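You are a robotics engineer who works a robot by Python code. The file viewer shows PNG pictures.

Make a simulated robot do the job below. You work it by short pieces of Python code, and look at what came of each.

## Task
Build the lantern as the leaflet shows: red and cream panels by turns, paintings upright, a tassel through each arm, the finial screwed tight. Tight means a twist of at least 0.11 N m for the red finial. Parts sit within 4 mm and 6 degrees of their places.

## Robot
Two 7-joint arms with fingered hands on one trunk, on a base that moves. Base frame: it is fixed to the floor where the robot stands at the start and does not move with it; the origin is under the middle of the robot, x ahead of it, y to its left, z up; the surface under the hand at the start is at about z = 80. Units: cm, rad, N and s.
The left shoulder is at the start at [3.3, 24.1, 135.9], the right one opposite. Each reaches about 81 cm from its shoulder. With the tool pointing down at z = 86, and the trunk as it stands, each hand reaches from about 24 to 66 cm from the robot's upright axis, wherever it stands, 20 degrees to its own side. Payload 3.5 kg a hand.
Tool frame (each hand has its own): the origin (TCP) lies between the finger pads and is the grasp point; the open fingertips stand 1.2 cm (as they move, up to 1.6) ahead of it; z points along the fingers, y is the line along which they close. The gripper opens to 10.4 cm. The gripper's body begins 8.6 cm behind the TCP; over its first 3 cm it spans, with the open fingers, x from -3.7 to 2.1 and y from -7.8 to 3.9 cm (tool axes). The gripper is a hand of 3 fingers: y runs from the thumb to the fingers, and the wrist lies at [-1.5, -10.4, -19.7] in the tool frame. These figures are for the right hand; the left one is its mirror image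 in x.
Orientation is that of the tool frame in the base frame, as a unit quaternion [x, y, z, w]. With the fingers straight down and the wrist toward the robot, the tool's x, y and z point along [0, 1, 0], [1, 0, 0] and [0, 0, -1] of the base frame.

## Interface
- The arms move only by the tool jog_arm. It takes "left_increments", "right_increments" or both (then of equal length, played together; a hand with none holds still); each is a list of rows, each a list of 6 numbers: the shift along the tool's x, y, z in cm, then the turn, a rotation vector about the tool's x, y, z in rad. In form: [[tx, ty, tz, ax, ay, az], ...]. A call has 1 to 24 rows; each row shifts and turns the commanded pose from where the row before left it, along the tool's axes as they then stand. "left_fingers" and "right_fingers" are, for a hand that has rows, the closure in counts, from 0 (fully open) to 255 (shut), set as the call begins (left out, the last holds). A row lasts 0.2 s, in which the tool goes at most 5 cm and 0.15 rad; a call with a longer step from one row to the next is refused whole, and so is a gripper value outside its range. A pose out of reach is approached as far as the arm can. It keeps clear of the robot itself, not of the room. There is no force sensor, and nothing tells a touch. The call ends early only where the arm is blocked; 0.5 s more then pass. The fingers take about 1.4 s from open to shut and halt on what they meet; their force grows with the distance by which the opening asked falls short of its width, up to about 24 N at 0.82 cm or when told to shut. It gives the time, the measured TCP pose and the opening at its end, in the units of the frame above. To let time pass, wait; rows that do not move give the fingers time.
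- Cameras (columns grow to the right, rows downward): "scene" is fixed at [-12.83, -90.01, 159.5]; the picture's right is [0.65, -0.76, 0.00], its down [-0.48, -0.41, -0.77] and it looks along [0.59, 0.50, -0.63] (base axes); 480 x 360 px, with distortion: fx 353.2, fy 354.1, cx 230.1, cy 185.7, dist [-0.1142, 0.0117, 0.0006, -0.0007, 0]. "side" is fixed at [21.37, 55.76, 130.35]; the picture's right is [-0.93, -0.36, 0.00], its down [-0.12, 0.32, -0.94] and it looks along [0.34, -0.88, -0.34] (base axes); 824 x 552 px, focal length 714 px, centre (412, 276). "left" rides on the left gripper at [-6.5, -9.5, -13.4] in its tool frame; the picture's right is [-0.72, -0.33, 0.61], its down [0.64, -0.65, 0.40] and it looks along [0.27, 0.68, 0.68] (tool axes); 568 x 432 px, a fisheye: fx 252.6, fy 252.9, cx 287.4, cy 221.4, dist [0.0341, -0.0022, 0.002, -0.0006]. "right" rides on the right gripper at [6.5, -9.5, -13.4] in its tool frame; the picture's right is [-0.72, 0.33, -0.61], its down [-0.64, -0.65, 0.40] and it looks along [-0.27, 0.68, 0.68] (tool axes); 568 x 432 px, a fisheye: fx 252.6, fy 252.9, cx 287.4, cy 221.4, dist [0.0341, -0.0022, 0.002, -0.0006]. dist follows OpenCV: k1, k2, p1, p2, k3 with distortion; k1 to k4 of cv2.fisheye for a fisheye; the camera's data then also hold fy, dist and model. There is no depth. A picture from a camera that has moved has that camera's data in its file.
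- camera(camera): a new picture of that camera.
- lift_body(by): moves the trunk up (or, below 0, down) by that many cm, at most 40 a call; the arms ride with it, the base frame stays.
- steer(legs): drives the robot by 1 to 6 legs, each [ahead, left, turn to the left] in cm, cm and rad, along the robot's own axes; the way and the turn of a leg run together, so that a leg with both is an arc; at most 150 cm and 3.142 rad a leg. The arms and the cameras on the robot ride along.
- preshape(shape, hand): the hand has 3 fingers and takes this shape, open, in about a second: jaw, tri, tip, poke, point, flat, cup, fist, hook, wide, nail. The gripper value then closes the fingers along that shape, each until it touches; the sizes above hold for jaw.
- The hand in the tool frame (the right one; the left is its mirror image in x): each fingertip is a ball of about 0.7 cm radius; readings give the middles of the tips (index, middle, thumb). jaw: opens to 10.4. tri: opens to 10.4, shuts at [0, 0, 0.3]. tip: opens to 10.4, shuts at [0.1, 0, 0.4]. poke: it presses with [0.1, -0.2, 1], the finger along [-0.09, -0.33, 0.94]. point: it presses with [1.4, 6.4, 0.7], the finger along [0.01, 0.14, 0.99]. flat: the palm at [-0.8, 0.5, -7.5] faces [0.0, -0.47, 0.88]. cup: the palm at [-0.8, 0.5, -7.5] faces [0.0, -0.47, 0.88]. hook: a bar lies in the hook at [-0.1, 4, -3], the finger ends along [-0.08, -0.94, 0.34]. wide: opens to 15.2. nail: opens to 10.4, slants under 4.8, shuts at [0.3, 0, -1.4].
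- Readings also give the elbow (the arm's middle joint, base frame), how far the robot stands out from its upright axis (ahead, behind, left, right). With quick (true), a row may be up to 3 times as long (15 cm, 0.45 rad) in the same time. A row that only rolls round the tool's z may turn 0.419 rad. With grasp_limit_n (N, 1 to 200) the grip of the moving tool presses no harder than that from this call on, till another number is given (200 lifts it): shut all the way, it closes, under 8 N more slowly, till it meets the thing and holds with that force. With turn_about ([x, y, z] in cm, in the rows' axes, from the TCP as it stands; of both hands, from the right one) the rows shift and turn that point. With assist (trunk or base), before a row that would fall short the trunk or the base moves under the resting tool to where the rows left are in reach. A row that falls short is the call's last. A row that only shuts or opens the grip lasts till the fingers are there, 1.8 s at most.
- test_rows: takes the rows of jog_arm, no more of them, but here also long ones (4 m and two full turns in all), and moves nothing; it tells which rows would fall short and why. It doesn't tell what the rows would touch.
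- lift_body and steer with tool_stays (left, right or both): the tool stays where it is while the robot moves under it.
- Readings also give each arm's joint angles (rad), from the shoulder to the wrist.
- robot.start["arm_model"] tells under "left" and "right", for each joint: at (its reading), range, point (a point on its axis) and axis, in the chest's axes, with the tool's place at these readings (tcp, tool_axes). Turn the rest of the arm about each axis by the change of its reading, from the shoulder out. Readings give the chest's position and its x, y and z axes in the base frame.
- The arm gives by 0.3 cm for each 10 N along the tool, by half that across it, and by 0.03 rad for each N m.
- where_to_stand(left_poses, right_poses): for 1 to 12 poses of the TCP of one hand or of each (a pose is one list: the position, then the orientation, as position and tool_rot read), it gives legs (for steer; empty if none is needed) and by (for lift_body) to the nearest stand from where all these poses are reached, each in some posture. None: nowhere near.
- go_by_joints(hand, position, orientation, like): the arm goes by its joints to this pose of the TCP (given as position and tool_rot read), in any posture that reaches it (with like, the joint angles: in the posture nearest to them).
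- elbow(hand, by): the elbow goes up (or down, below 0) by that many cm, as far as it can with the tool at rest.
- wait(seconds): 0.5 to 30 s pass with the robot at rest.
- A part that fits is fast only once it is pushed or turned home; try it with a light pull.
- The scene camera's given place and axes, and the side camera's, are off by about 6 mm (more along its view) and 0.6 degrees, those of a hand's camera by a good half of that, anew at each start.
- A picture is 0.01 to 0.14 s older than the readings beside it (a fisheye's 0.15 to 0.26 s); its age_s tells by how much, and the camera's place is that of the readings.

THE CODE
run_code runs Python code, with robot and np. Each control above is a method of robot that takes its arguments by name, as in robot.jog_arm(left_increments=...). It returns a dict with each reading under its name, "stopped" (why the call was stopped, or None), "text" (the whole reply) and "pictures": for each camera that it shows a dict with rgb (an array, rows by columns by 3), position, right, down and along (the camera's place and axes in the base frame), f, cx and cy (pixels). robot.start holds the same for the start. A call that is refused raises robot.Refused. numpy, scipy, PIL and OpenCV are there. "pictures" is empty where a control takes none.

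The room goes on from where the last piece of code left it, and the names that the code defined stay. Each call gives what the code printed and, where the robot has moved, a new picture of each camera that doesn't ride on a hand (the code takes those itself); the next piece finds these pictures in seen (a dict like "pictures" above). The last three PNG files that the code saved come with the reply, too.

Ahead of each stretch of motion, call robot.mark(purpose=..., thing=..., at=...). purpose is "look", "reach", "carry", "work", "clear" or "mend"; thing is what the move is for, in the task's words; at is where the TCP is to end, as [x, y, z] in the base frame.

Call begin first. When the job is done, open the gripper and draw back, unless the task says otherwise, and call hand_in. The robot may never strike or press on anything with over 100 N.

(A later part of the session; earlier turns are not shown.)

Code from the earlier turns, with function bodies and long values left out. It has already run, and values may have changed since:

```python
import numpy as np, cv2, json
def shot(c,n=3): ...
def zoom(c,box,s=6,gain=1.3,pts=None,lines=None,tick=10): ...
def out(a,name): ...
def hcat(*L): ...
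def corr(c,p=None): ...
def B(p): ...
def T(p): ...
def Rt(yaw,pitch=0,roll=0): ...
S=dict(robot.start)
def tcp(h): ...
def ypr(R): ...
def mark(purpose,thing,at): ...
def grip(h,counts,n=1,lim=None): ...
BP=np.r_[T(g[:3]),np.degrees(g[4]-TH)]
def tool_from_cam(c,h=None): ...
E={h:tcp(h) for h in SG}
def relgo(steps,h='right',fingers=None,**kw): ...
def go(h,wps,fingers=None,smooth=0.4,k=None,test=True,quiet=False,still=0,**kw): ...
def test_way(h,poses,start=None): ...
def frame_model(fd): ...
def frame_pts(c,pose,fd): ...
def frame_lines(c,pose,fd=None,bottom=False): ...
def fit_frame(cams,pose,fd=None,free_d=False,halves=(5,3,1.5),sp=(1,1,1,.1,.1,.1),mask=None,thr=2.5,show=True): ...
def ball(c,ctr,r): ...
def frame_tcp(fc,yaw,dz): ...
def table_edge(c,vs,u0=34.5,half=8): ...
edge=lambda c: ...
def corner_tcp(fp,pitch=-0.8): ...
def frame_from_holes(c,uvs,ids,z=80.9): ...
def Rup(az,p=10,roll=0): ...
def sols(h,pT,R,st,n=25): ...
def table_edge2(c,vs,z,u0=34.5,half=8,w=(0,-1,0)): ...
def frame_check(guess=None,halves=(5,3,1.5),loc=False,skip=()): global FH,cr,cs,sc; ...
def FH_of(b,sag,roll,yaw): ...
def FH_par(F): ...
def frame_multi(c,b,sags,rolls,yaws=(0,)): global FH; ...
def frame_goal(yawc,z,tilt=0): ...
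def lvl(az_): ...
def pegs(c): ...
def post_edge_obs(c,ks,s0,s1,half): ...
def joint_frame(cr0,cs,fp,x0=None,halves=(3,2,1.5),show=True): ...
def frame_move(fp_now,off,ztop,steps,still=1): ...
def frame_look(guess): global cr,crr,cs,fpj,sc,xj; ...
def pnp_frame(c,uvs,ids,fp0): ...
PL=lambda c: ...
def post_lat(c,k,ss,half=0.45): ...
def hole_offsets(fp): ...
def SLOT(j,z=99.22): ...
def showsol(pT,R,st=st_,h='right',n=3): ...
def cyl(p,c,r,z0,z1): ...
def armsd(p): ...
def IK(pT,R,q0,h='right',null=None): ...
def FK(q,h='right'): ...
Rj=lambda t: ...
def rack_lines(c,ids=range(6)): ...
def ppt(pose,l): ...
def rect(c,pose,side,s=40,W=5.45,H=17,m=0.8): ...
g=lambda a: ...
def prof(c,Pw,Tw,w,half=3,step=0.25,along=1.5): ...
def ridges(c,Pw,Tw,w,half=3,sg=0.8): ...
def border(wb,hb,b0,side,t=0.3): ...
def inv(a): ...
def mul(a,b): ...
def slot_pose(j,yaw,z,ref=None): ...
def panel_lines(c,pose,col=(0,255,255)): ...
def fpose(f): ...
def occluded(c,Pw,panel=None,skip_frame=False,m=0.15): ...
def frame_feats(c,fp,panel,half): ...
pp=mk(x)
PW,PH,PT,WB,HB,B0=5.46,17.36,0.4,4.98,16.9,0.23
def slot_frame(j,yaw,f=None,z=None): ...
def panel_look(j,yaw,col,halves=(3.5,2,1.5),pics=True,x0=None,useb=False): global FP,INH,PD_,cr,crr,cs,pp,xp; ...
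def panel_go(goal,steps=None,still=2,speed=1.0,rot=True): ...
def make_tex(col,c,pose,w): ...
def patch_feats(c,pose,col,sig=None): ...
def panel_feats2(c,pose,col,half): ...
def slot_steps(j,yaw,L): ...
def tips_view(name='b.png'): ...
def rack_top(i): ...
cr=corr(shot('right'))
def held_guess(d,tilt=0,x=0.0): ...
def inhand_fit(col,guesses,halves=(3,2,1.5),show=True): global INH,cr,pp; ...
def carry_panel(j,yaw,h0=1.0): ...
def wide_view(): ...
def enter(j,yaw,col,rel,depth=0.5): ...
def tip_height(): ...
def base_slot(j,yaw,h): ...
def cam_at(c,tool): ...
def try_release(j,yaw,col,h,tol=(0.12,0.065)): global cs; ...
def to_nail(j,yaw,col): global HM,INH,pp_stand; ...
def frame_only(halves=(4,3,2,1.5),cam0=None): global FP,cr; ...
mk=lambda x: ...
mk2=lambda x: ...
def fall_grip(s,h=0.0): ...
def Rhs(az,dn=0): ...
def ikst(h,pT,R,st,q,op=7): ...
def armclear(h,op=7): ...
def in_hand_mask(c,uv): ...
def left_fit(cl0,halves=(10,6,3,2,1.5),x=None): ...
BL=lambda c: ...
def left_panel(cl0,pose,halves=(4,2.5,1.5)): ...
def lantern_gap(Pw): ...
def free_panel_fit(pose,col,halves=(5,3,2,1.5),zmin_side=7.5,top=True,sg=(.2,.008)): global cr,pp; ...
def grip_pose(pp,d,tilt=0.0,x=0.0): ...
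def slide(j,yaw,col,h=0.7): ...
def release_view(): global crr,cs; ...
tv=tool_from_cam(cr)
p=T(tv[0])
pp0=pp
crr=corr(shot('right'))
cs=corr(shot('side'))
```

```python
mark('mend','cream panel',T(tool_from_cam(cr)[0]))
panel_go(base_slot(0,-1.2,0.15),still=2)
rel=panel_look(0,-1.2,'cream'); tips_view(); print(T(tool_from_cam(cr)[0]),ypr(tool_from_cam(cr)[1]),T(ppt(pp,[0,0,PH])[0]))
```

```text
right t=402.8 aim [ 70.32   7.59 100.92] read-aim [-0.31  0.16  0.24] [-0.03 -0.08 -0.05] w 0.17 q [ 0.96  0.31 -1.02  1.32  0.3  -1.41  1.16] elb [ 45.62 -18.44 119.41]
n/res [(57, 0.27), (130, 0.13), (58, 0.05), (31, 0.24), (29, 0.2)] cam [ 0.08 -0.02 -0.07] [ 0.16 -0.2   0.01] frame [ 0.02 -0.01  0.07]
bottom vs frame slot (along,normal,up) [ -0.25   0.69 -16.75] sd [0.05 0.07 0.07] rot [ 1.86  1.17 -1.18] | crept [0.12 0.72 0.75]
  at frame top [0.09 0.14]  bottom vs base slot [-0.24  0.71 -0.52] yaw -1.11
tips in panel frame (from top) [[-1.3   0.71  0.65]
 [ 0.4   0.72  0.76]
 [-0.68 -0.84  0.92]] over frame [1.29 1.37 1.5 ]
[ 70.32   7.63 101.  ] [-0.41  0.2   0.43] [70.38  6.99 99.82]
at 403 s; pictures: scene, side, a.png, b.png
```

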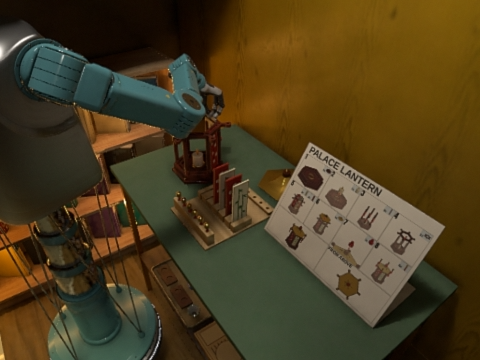

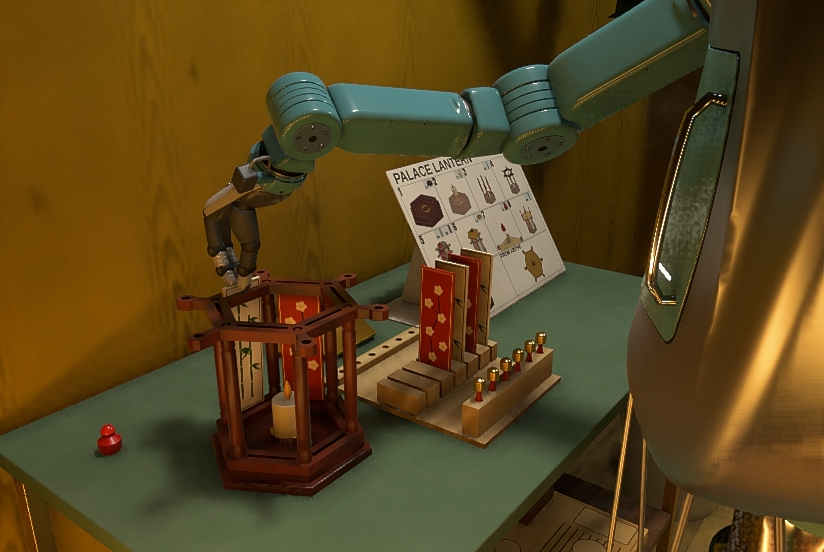

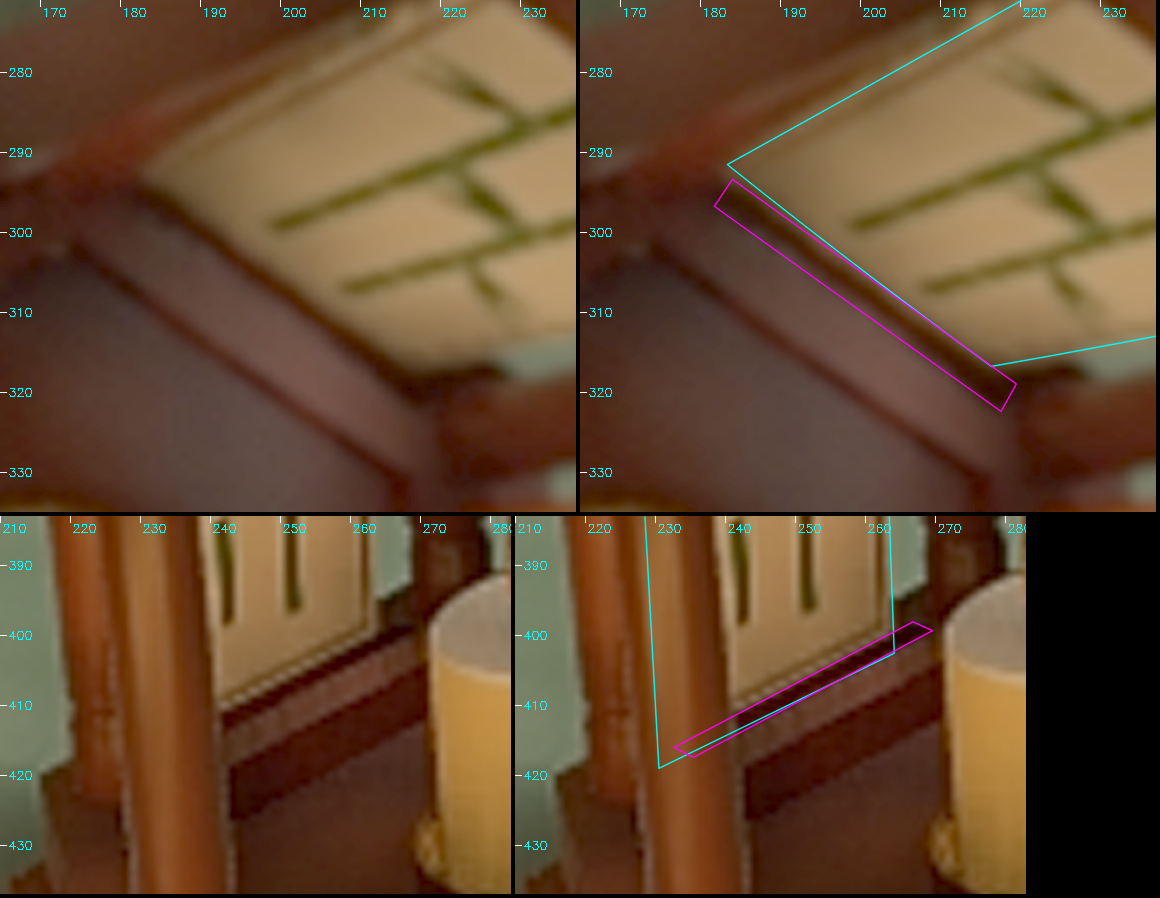

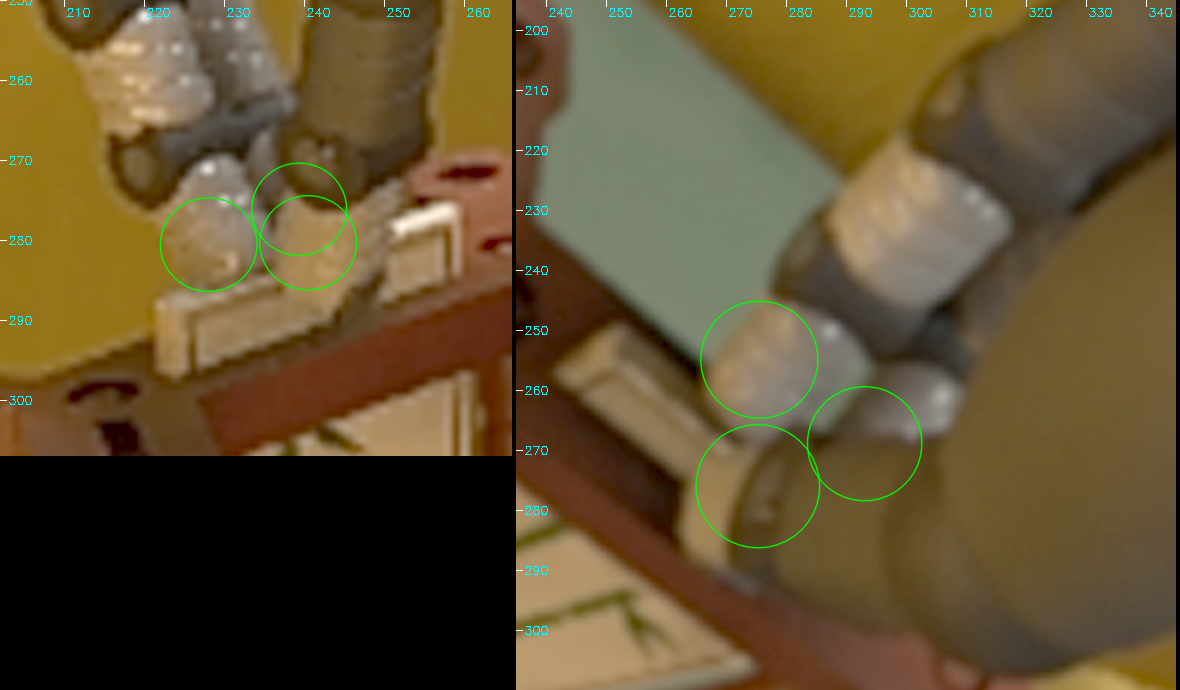

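```python
E['right']=tool_from_cam(cr)
def pose_from(j,yaw,foot,topoff=(0,0)):
    bs=base_slot(j,yaw,0); f=ppt(bs,np.array(foot,float))[0]; t=ppt(bs,np.array([topoff[0],topoff[1],foot[2]+PH]))[0]
    z=(t-f)/np.linalg.norm(t-f); x=bs[1][:,0]-z*(bs[1][:,0]@z); x/=np.linalg.norm(x); return (f,np.c_[x,np.cross(z,x),z])
for g in ([-0.2,0.7,0.05],[-0.3,0.9,0.15]):
    INH=mul(inv(E['right']),pose_from(0,-1.2,g,(0.0,0.03)))
    rel=panel_look(0,-1.2,'cream',halves=(2,1.5,1.2))
tips_view(); print(T(tool_from_cam(cr)[0]),ypr(tool_from_cam(cr)[1]),T(ppt(pp,[0,0,PH])[0]))
```

```text
n/res [(55, 0.21), (129, 0.12), (58, 0.09), (31, 0.08), (31, 0.23)] cam [-0.01  0.03 -0.02] [0.08 0.03 0.02] frame [ 0.02 -0.01  0.05]
bottom vs frame slot (along,normal,up) [ -0.41   0.47 -16.14] sd [0.05 0.06 0.04] rot [2.02 1.16 0.43] | crept [ 0.2  -0.22 -0.03]
  at frame top [-0.08 -0.1 ]  bottom vs base slot [-0.4   0.49  0.1 ] yaw 0.48
n/res [(56, 0.27), (129, 0.12), (58, 0.08), (31, 0.07), (28, 0.2)] cam [-0.02  0.02 -0.03] [0.08 0.07 0.  ] frame [ 0.02 -0.02  0.06]
bottom vs frame slot (along,normal,up) [ -0.4    0.47 -16.14] sd [0.05 0.06 0.04] rot [2.03 1.14 0.4 ] | crept [ 0.1  -0.43  0.07]
  at frame top [-0.08 -0.1 ]  bottom vs base slot [-0.4   0.49  0.09] yaw 0.46
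tips in panel frame (from top) [[-1.12  0.98  0.05]
 [ 0.58  0.94  0.16]
 [-0.54 -0.59  0.32]] over frame [1.31 1.39 1.52]
[ 70.3    7.64 101.01] [-0.39  0.31  0.41] [ 70.12   7.15 100.43]
at 403 s; pictures: a.png, b.png
```

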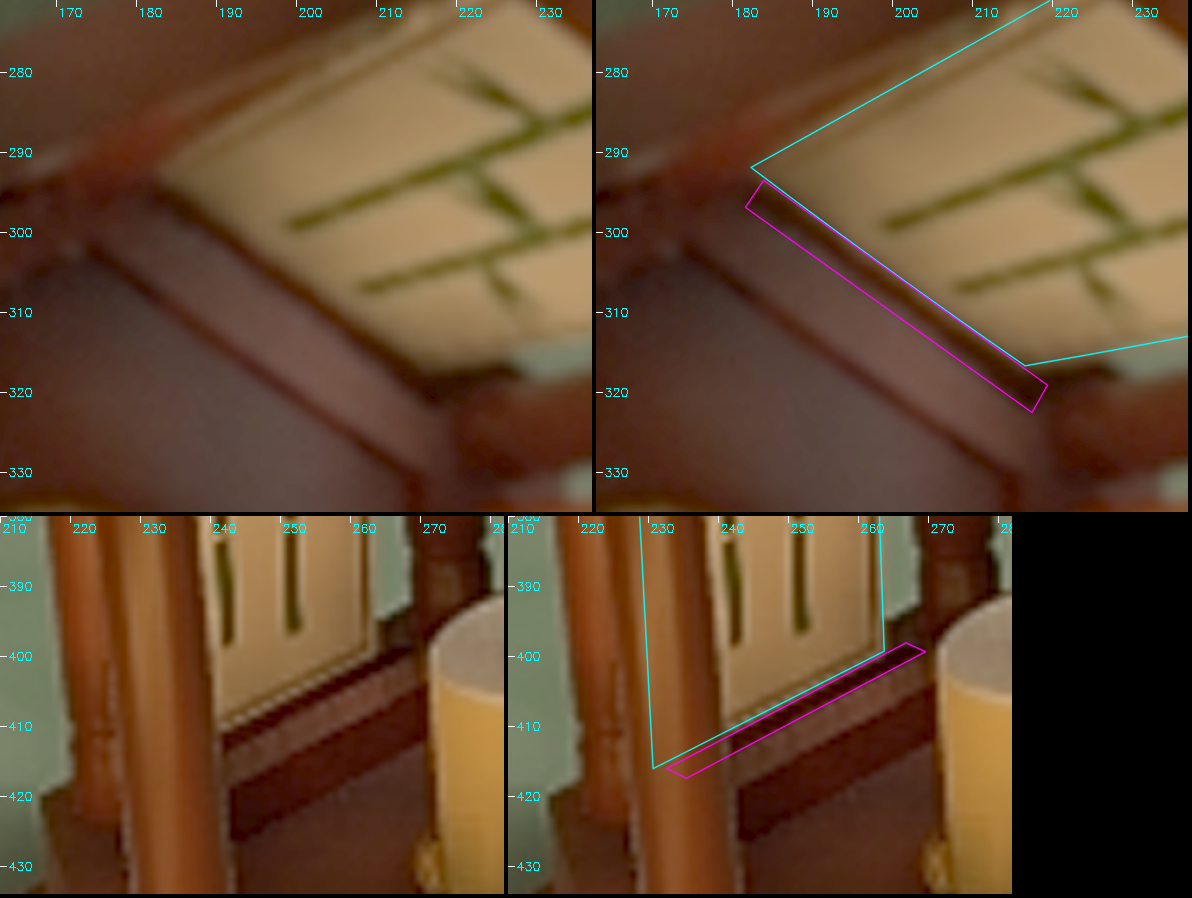

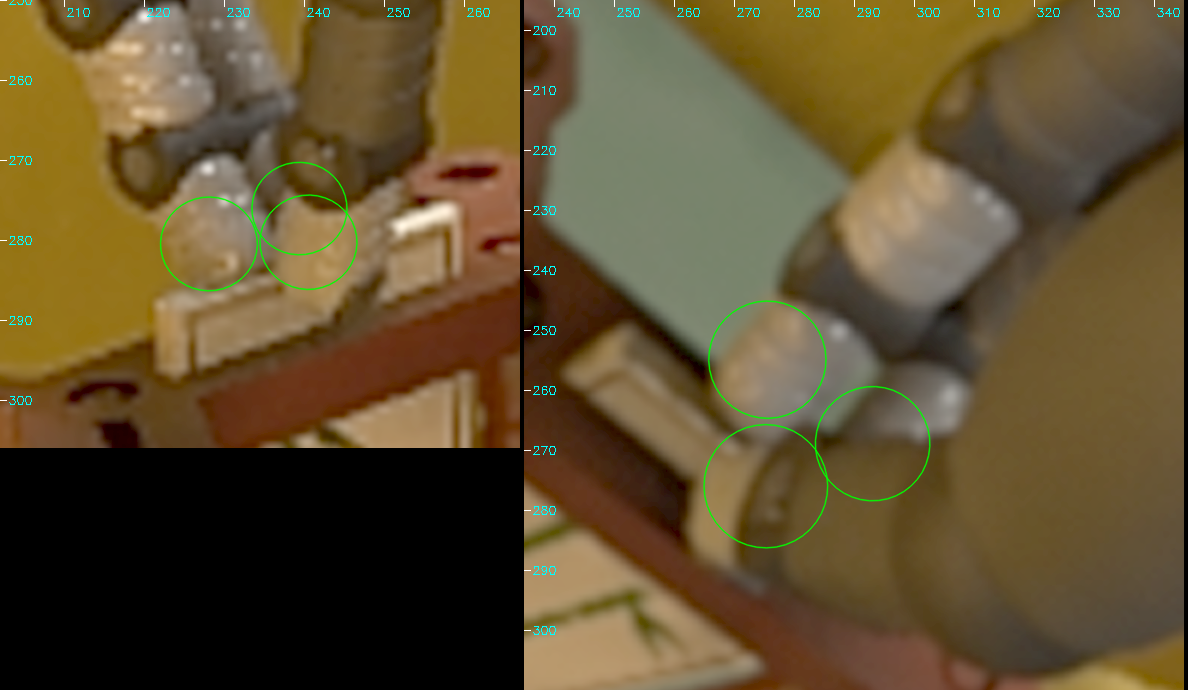

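```python
pp0=pp; E['right']=tool_from_cam(cr)
go('right',[([70.17,7.45,100.77],Rt(-0.8,3.0,0.6),1.0)],fingers=236,smooth=0.2,still=2,k=0)
INH=mul(inv(E['right']),pose_from(0,-1.2,[-0.4,0.5,0.07],(-0.05,-0.08)))
rel=panel_look(0,-1.2,'cream',halves=(2.5,1.5,1.2)); tips_view(); print(T(tool_from_cam(cr)[0]),ypr(tool_from_cam(cr)[1]),T(ppt(pp,[0,0,PH])[0]))
```

```text
right t=404.0 aim [ 70.17   7.45 100.77] read-aim [-0.32 -0.06  0.15] [-0.31  0.35 -0.17] w 0.82 q [ 0.94  0.32 -1.03  1.36  0.25 -1.41  1.2 ] elb [ 45.42 -19.15 118.93]
n/res [(53, 0.31), (129, 0.11), (59, 0.08), (30, 0.1), (32, 0.23)] cam [ 0.03 -0.04  0.01] [-0.36 -0.14 -0.18] frame [ 0.02 -0.01  0.11]
bottom vs frame slot (along,normal,up) [ -0.39   0.46 -16.14] sd [0.04 0.06 0.04] rot [1.97 0.99 0.32] | crept [ 0.08  0.15 -0.05]
  at frame top [-0.11 -0.1 ]  bottom vs base slot [-0.4   0.48  0.1 ] yaw 0.44
tips in panel frame (from top) [[-0.81  1.14 -0.11]
 [ 0.86  1.06 -0.05]
 [-0.25 -1.13  0.03]] over frame [1.15 1.18 1.2 ]
[ 70.12   7.41 100.74] [-0.83  2.6   0.45] [ 70.12   7.2  100.43]
at 404 s; pictures: scene, side, a.png, b.png
```

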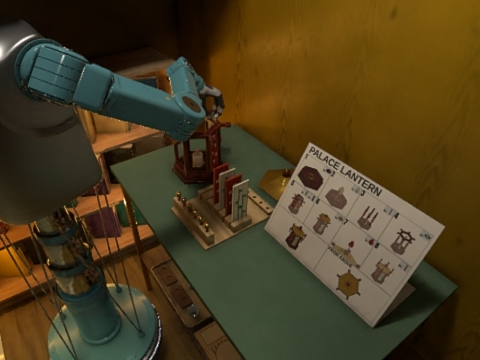

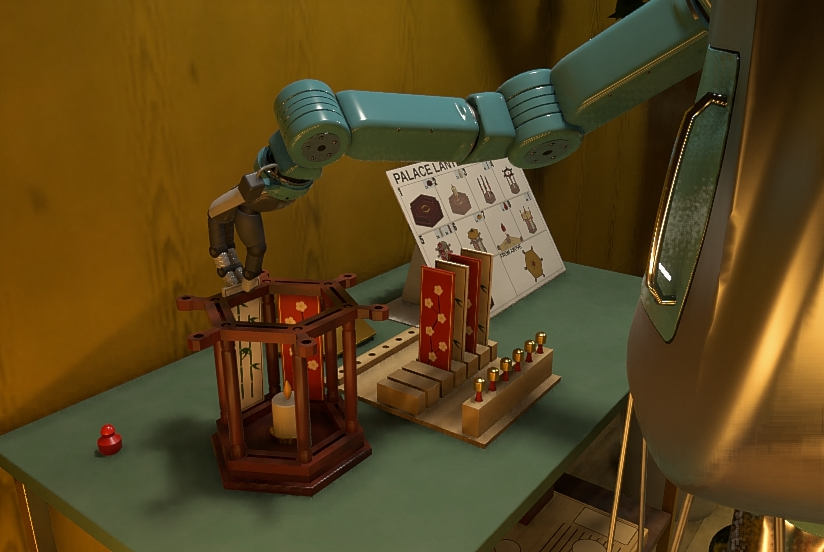

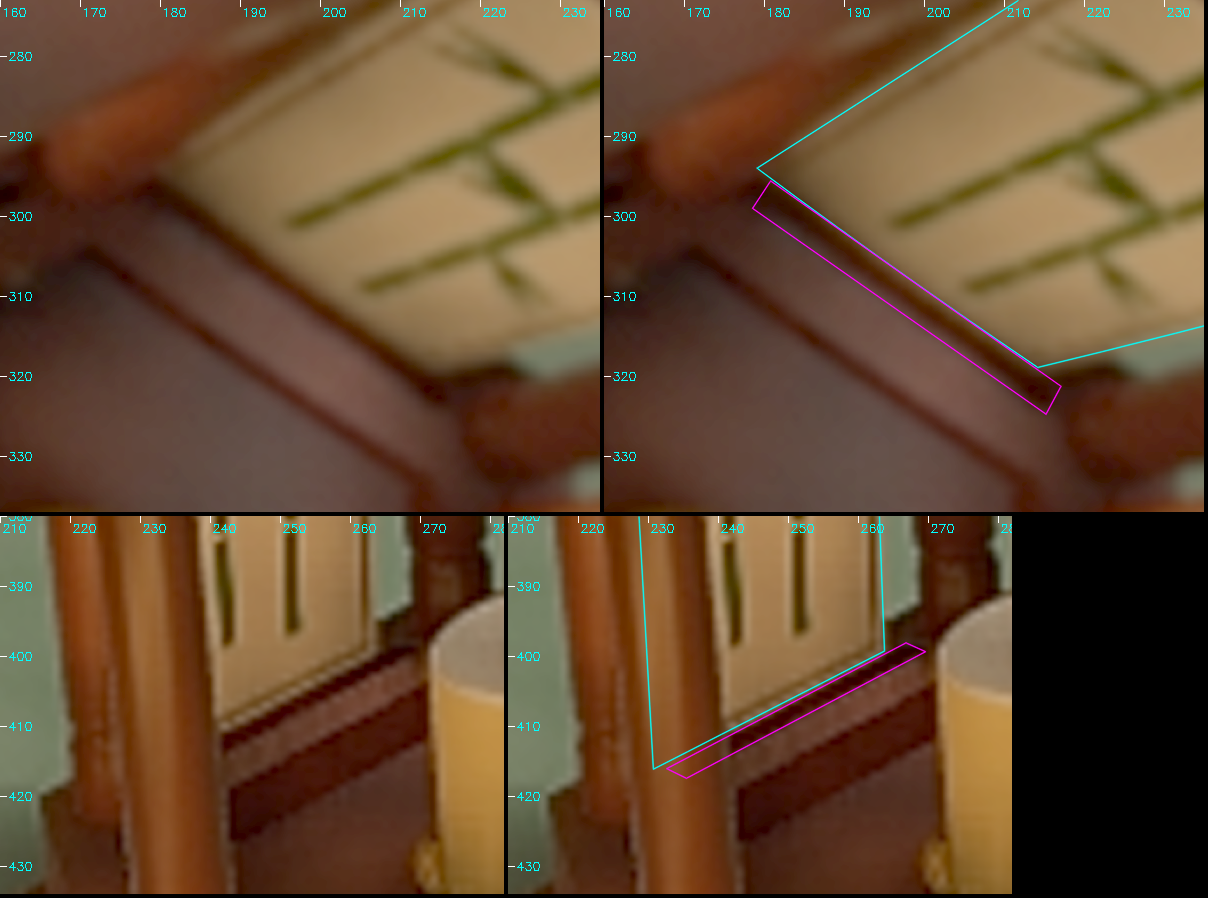

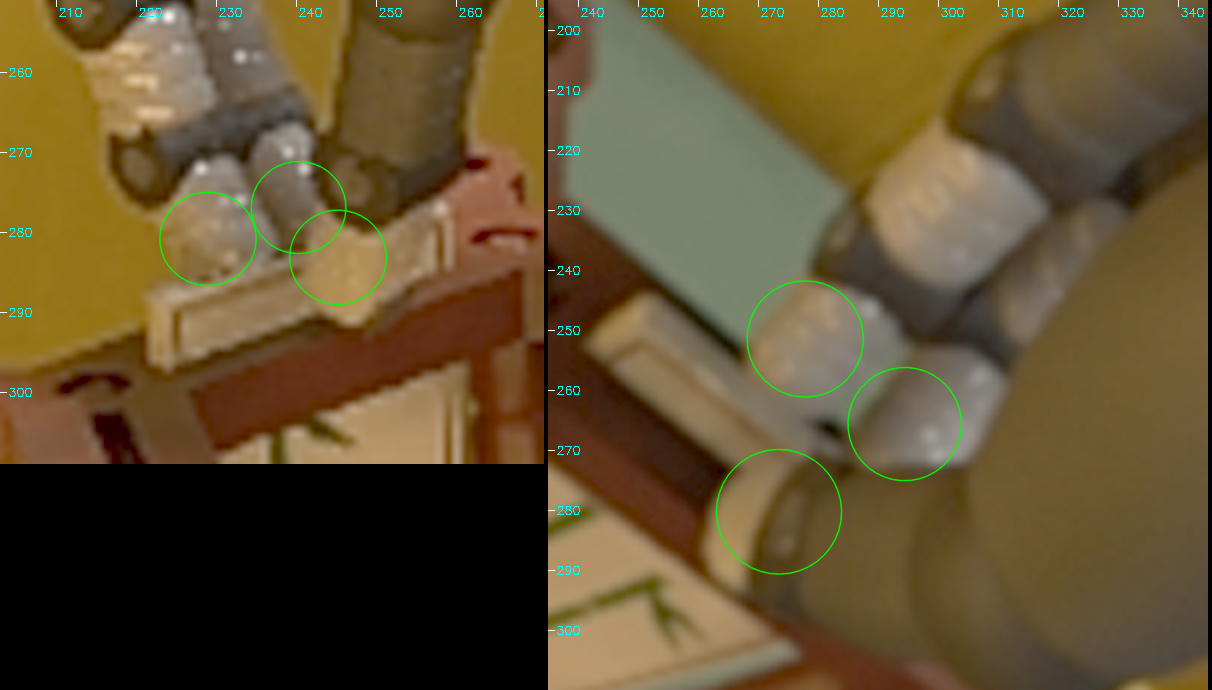

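```python
pp0=pp; E['right']=tool_from_cam(cr)
relgo([[0.03,0,0.1],[0,0,0]])
grip('right',253,n=2)
best=[]
crr=corr(shot('right')); cs=corr(shot('side'))
out(hcat(zoom(crr,(150,200,330,350),4,1.9),zoom(cs,(200,250,390,480),3,1.6)),'c.png')
```

```text
right t=404.5 aim [ 70.15   7.41 100.84] read-aim [-0.34  0.02  0.14] w 0.87 [[0.6, 1.13, 0.43], [-1.07, 1.05, 0.38], [-0.06, -1.15, 0.33]]
right t=405.6 width 0.07 [[0.83, 0.49, 0.28], [-1.08, 0.66, 0.47], [0.09, -0.76, 0.21]]
at 406 s; pictures: scene, side, c.png
```

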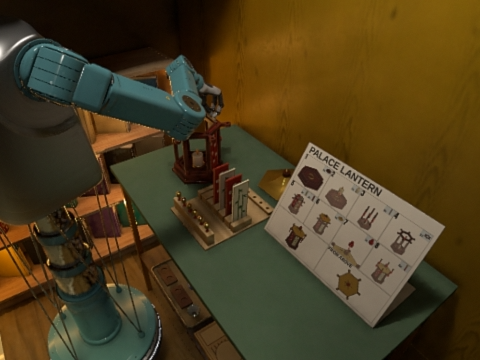

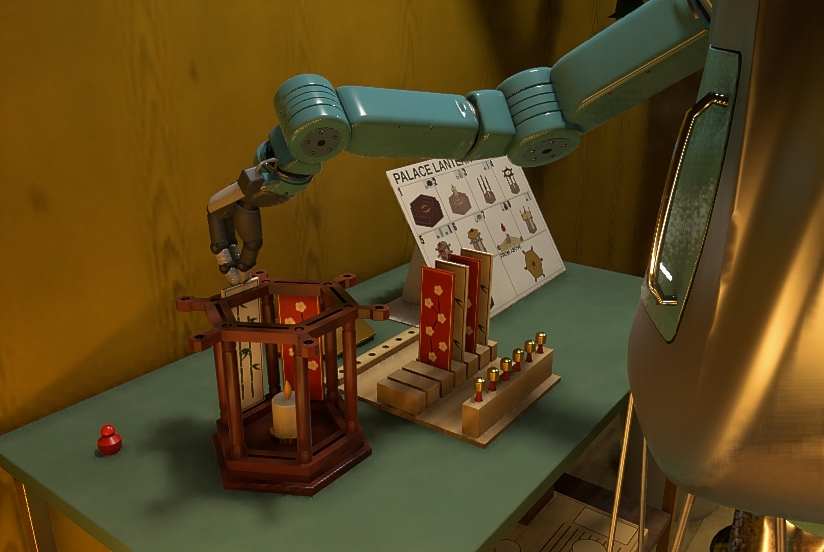

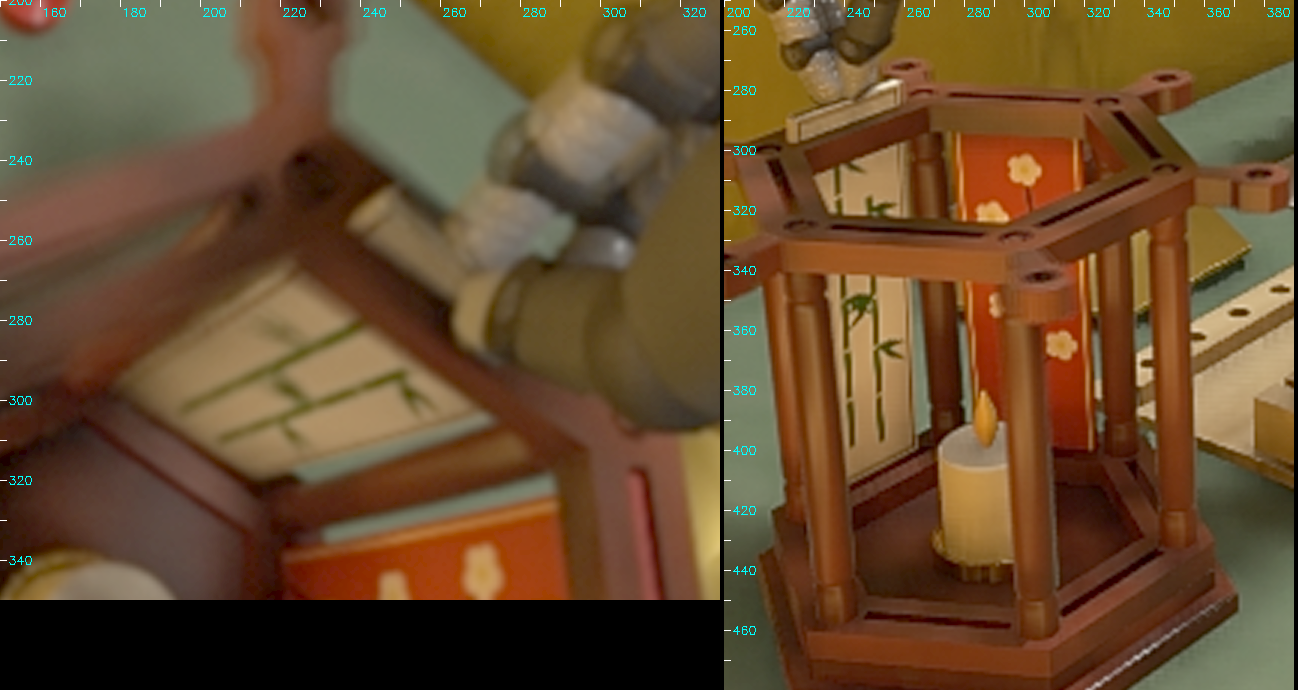

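```python
print(T(tcp('right')[0]),ypr(tcp('right')[1]),S['right_fingertips'],S['right_gripper_width'])
crr=corr(shot('right')); cs=corr(shot('side')); print(T(tcp('right')[0]))
cr=crr; frame_only(); print(T(tool_from_cam(cr)[0]),ypr(tool_from_cam(cr)[1]))
E['right']=tool_from_cam(cr)
INH=mul(inv(E['right']),pose_from(0,-1.2,[-0.5,0.5,0.07],(-0.1,0.05)))
rel=panel_look(0,-1.2,'cream',halves=(3,2,1.5,1.2)); tips_view(); print(T(tool_from_cam(cr)[0]),ypr(tool_from_cam(cr)[1]),T(ppt(pp,[0,0,PH])[0]))
```

```text
[ 69.82   7.41 101.01] [-0.95  2.66  0.29] [[0.83, 0.49, 0.28], [-1.08, 0.66, 0.47], [0.09, -0.76, 0.21]] 0.07
[ 69.82   7.41 101.01]
cam [ 0.09 -0.03  0.13] [ 0.31 -0.72  0.03] frame [-0.09  0.06  0.83] [(59, 0.38), (135, 0.1), (39, 0.21)]
[ 70.17   7.45 101.28] [-0.39  2.84  0.92]
n/res [(52, 0.26), (134, 0.1), (59, 0.1), (31, 0.18), (32, 0.29)] cam [ 0.01 -0.02  0.  ] [-0.02 -0.05 -0.03] frame [-0.09  0.05  0.84]
bottom vs frame slot (along,normal,up) [ -0.25   0.48 -16.16] sd [0.05 0.06 0.04] rot [2.13 0.44 0.33] | crept [-0.09 -0.1  -0.  ]
  at frame top [-0.13 -0.12]  bottom vs base slot [-0.41  0.39  0.07] yaw 1.17
tips in panel frame (from top) [[-0.92  0.72  0.6 ]
 [ 0.99  0.88  0.4 ]
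 [-0.19 -0.53  0.65]] over frame [1.82 1.61 1.82]
[ 70.18   7.46 101.28] [-0.36  2.78  0.93] [ 69.99   7.38 100.4 ]
at 406 s; pictures: a.png, b.png
```

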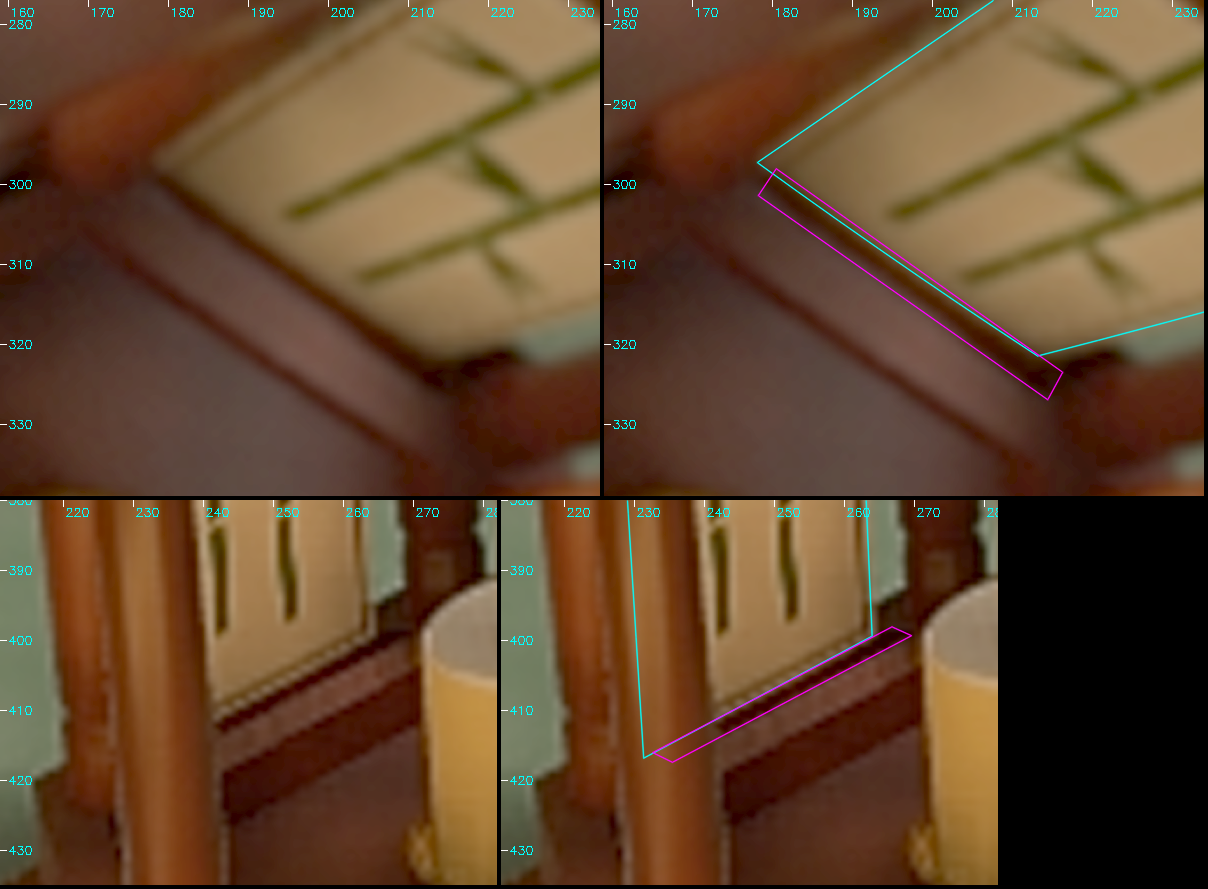

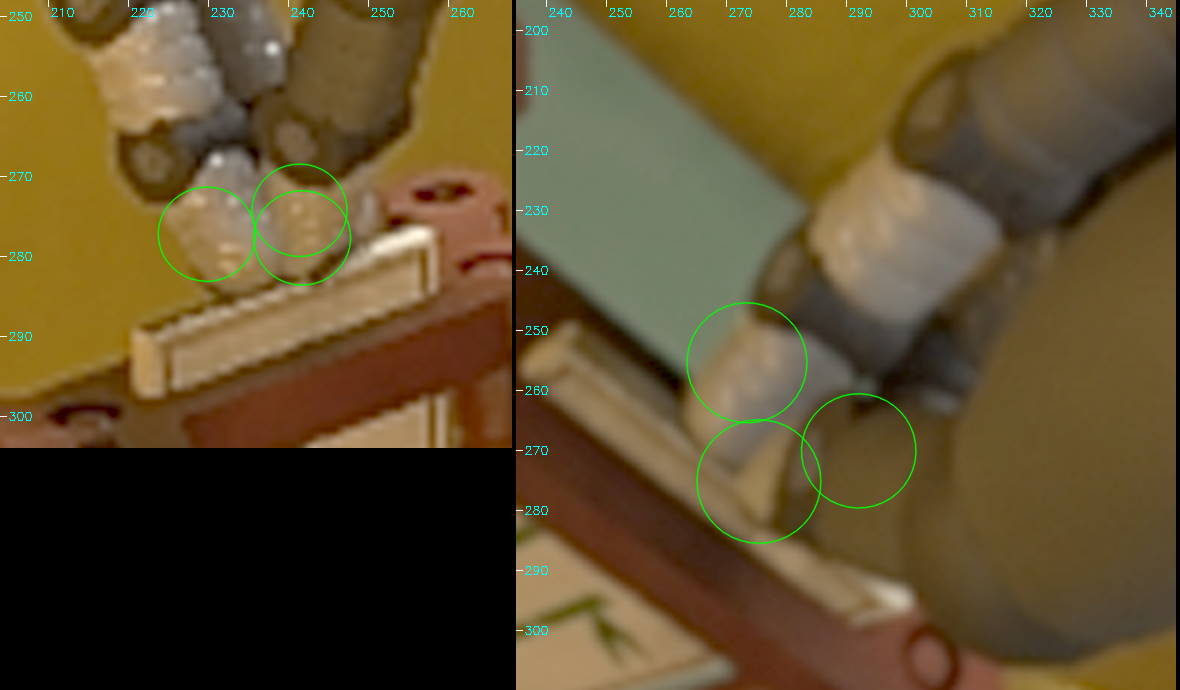

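```python
E['right']=(B([70.15,7.41,100.84]),Rt(-0.83,2.6,0.45))
relgo([[0,0,0.5],[0,0,0.3]])
go('right',[([70.15,7.15,101.6],Rt(-0.8,4.0,0.6),0.5)],fingers=228,smooth=0.2,still=2,k=0)
INH=mul(inv(E['right']),pose_from(0,-1.2,[-0.4,0.4,0.07],(-0.1,-0.08)))
FP=BP[[0,1,3]]+[0.02,-0.01,0.1]
rel=panel_look(0,-1.2,'cream',halves=(3,2,1.5,1.2)); tips_view(); print(T(tool_from_cam(cr)[0]),ypr(tool_from_cam(cr)[1]),T(ppt(pp,[0,0,PH])[0]))
```

```text
right t=407.2 aim [ 70.15   7.41 101.64] read-aim [-0.34 -0.1   0.19] w 0.01 [[0.65, 0.38, 0.35], [-1.08, 0.5, 0.43], [-0.19, -0.23, 0.09]]
right t=408.3 aim [ 70.15   7.15 101.6 ] read-aim [-0.25 -0.05  0.05] [ 0.16 -0.32 -0.19] w 1.15 q [ 0.95  0.35 -1.05  1.41  0.25 -1.42  1.23] elb [ 45.82 -19.62 119.08]
n/res [(57, 0.22), (130, 0.12), (59, 0.07), (30, 0.12), (31, 0.14)] cam [-0.03  0.   -0.03] [0.19 0.1  0.26] frame [0.03 0.01 0.49]
bottom vs frame slot (along,normal,up) [ -0.25   0.39 -16.18] sd [0.04 0.06 0.04] rot [1.67 0.44 0.68] | crept [-0.18 -0.09  0.04]
  at frame top [-0.12 -0.08]  bottom vs base slot [-0.32  0.42  0.06] yaw 1.17
tips in panel frame (from top) [[-0.45  1.32  0.92]
 [ 1.28  1.36  0.89]
 [ 0.15 -1.22  0.83]] over frame [2.14 2.09 1.96]
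[ 70.17   7.2  101.63] [-0.91  4.27  0.78] [ 70.16   7.29 100.39]
at 408 s; pictures: scene, side, a.png, b.png
```

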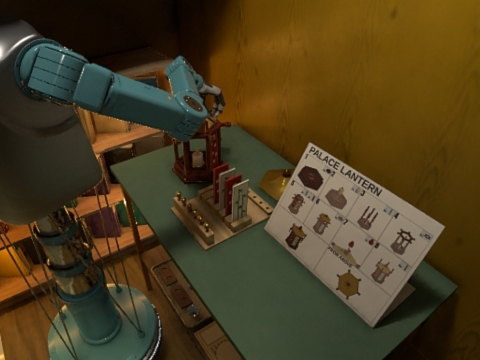

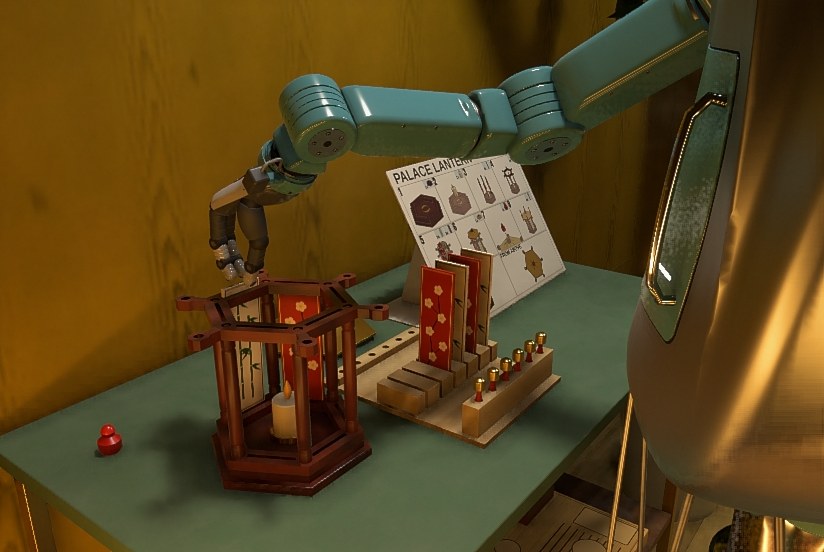

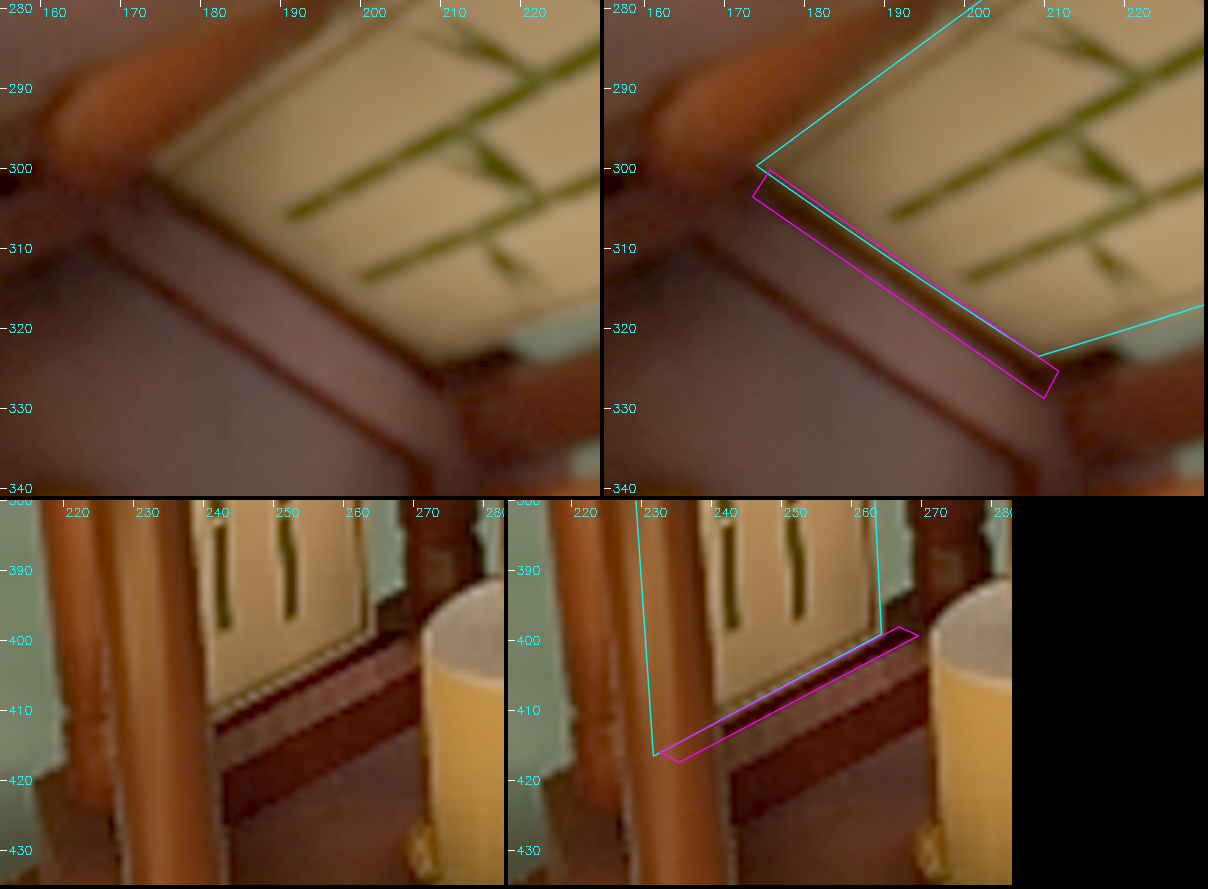

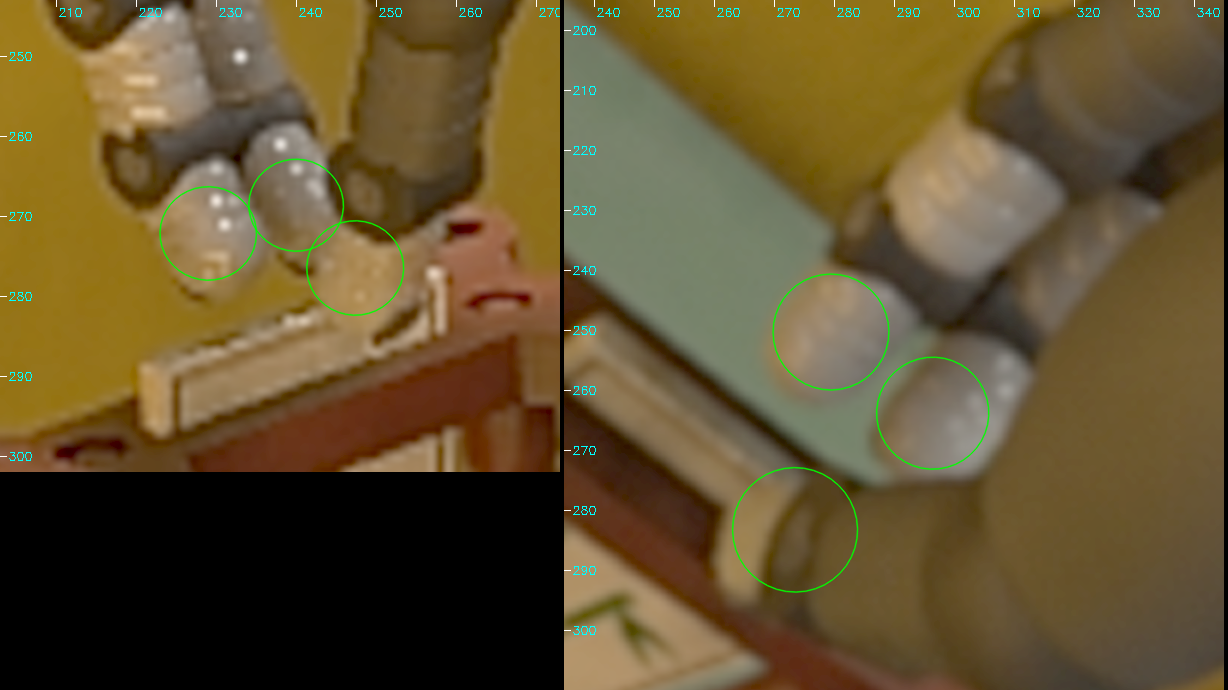

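```python
pp0=pp; E['right']=tool_from_cam(cr)
relgo([[0.0,0.03,-0.5],[0,0.02,-0.47],[0,0,0]],fingers=236)
INH=mul(inv(E['right']),pp0)
rel=panel_look(0,-1.2,'cream',halves=(3,2,1.5,1.2)); tips_view(); print(T(tool_from_cam(cr)[0]),ypr(tool_from_cam(cr)[1]),T(ppt(pp,[0,0,PH])[0]))
```

```text
right t=409.4 aim [ 70.17   7.25 100.66] read-aim [-0.21 -0.14  0.28] w 0.86 [[0.55, 1.12, 0.33], [-1.12, 1.1, 0.44], [-0.02, -1.14, 0.26]]
n/res [(58, 0.2), (127, 0.12), (62, 0.08), (30, 0.1), (30, 0.18)] cam [ 0.06  0.06 -0.  ] [-0.01 -0.06 -0.04] frame [0.02 0.01 0.48]
bottom vs frame slot (along,normal,up) [ -0.24   0.41 -16.18] sd [0.04 0.06 0.04] rot [1.77 0.41 0.42] | crept [0.06 0.06 0.  ]
  at frame top [-0.13 -0.09]  bottom vs base slot [-0.31  0.43  0.05] yaw 0.90
tips in panel frame (from top) [[-0.43  1.14 -0.02]
 [ 1.24  1.11 -0.14]
 [ 0.12 -1.12 -0.05]] over frame [1.19 1.06 1.09]
[ 70.13   7.18 100.65] [-0.86  4.21  0.78] [ 70.14   7.29 100.39]
at 409 s; pictures: scene, side, a.png, b.png
```

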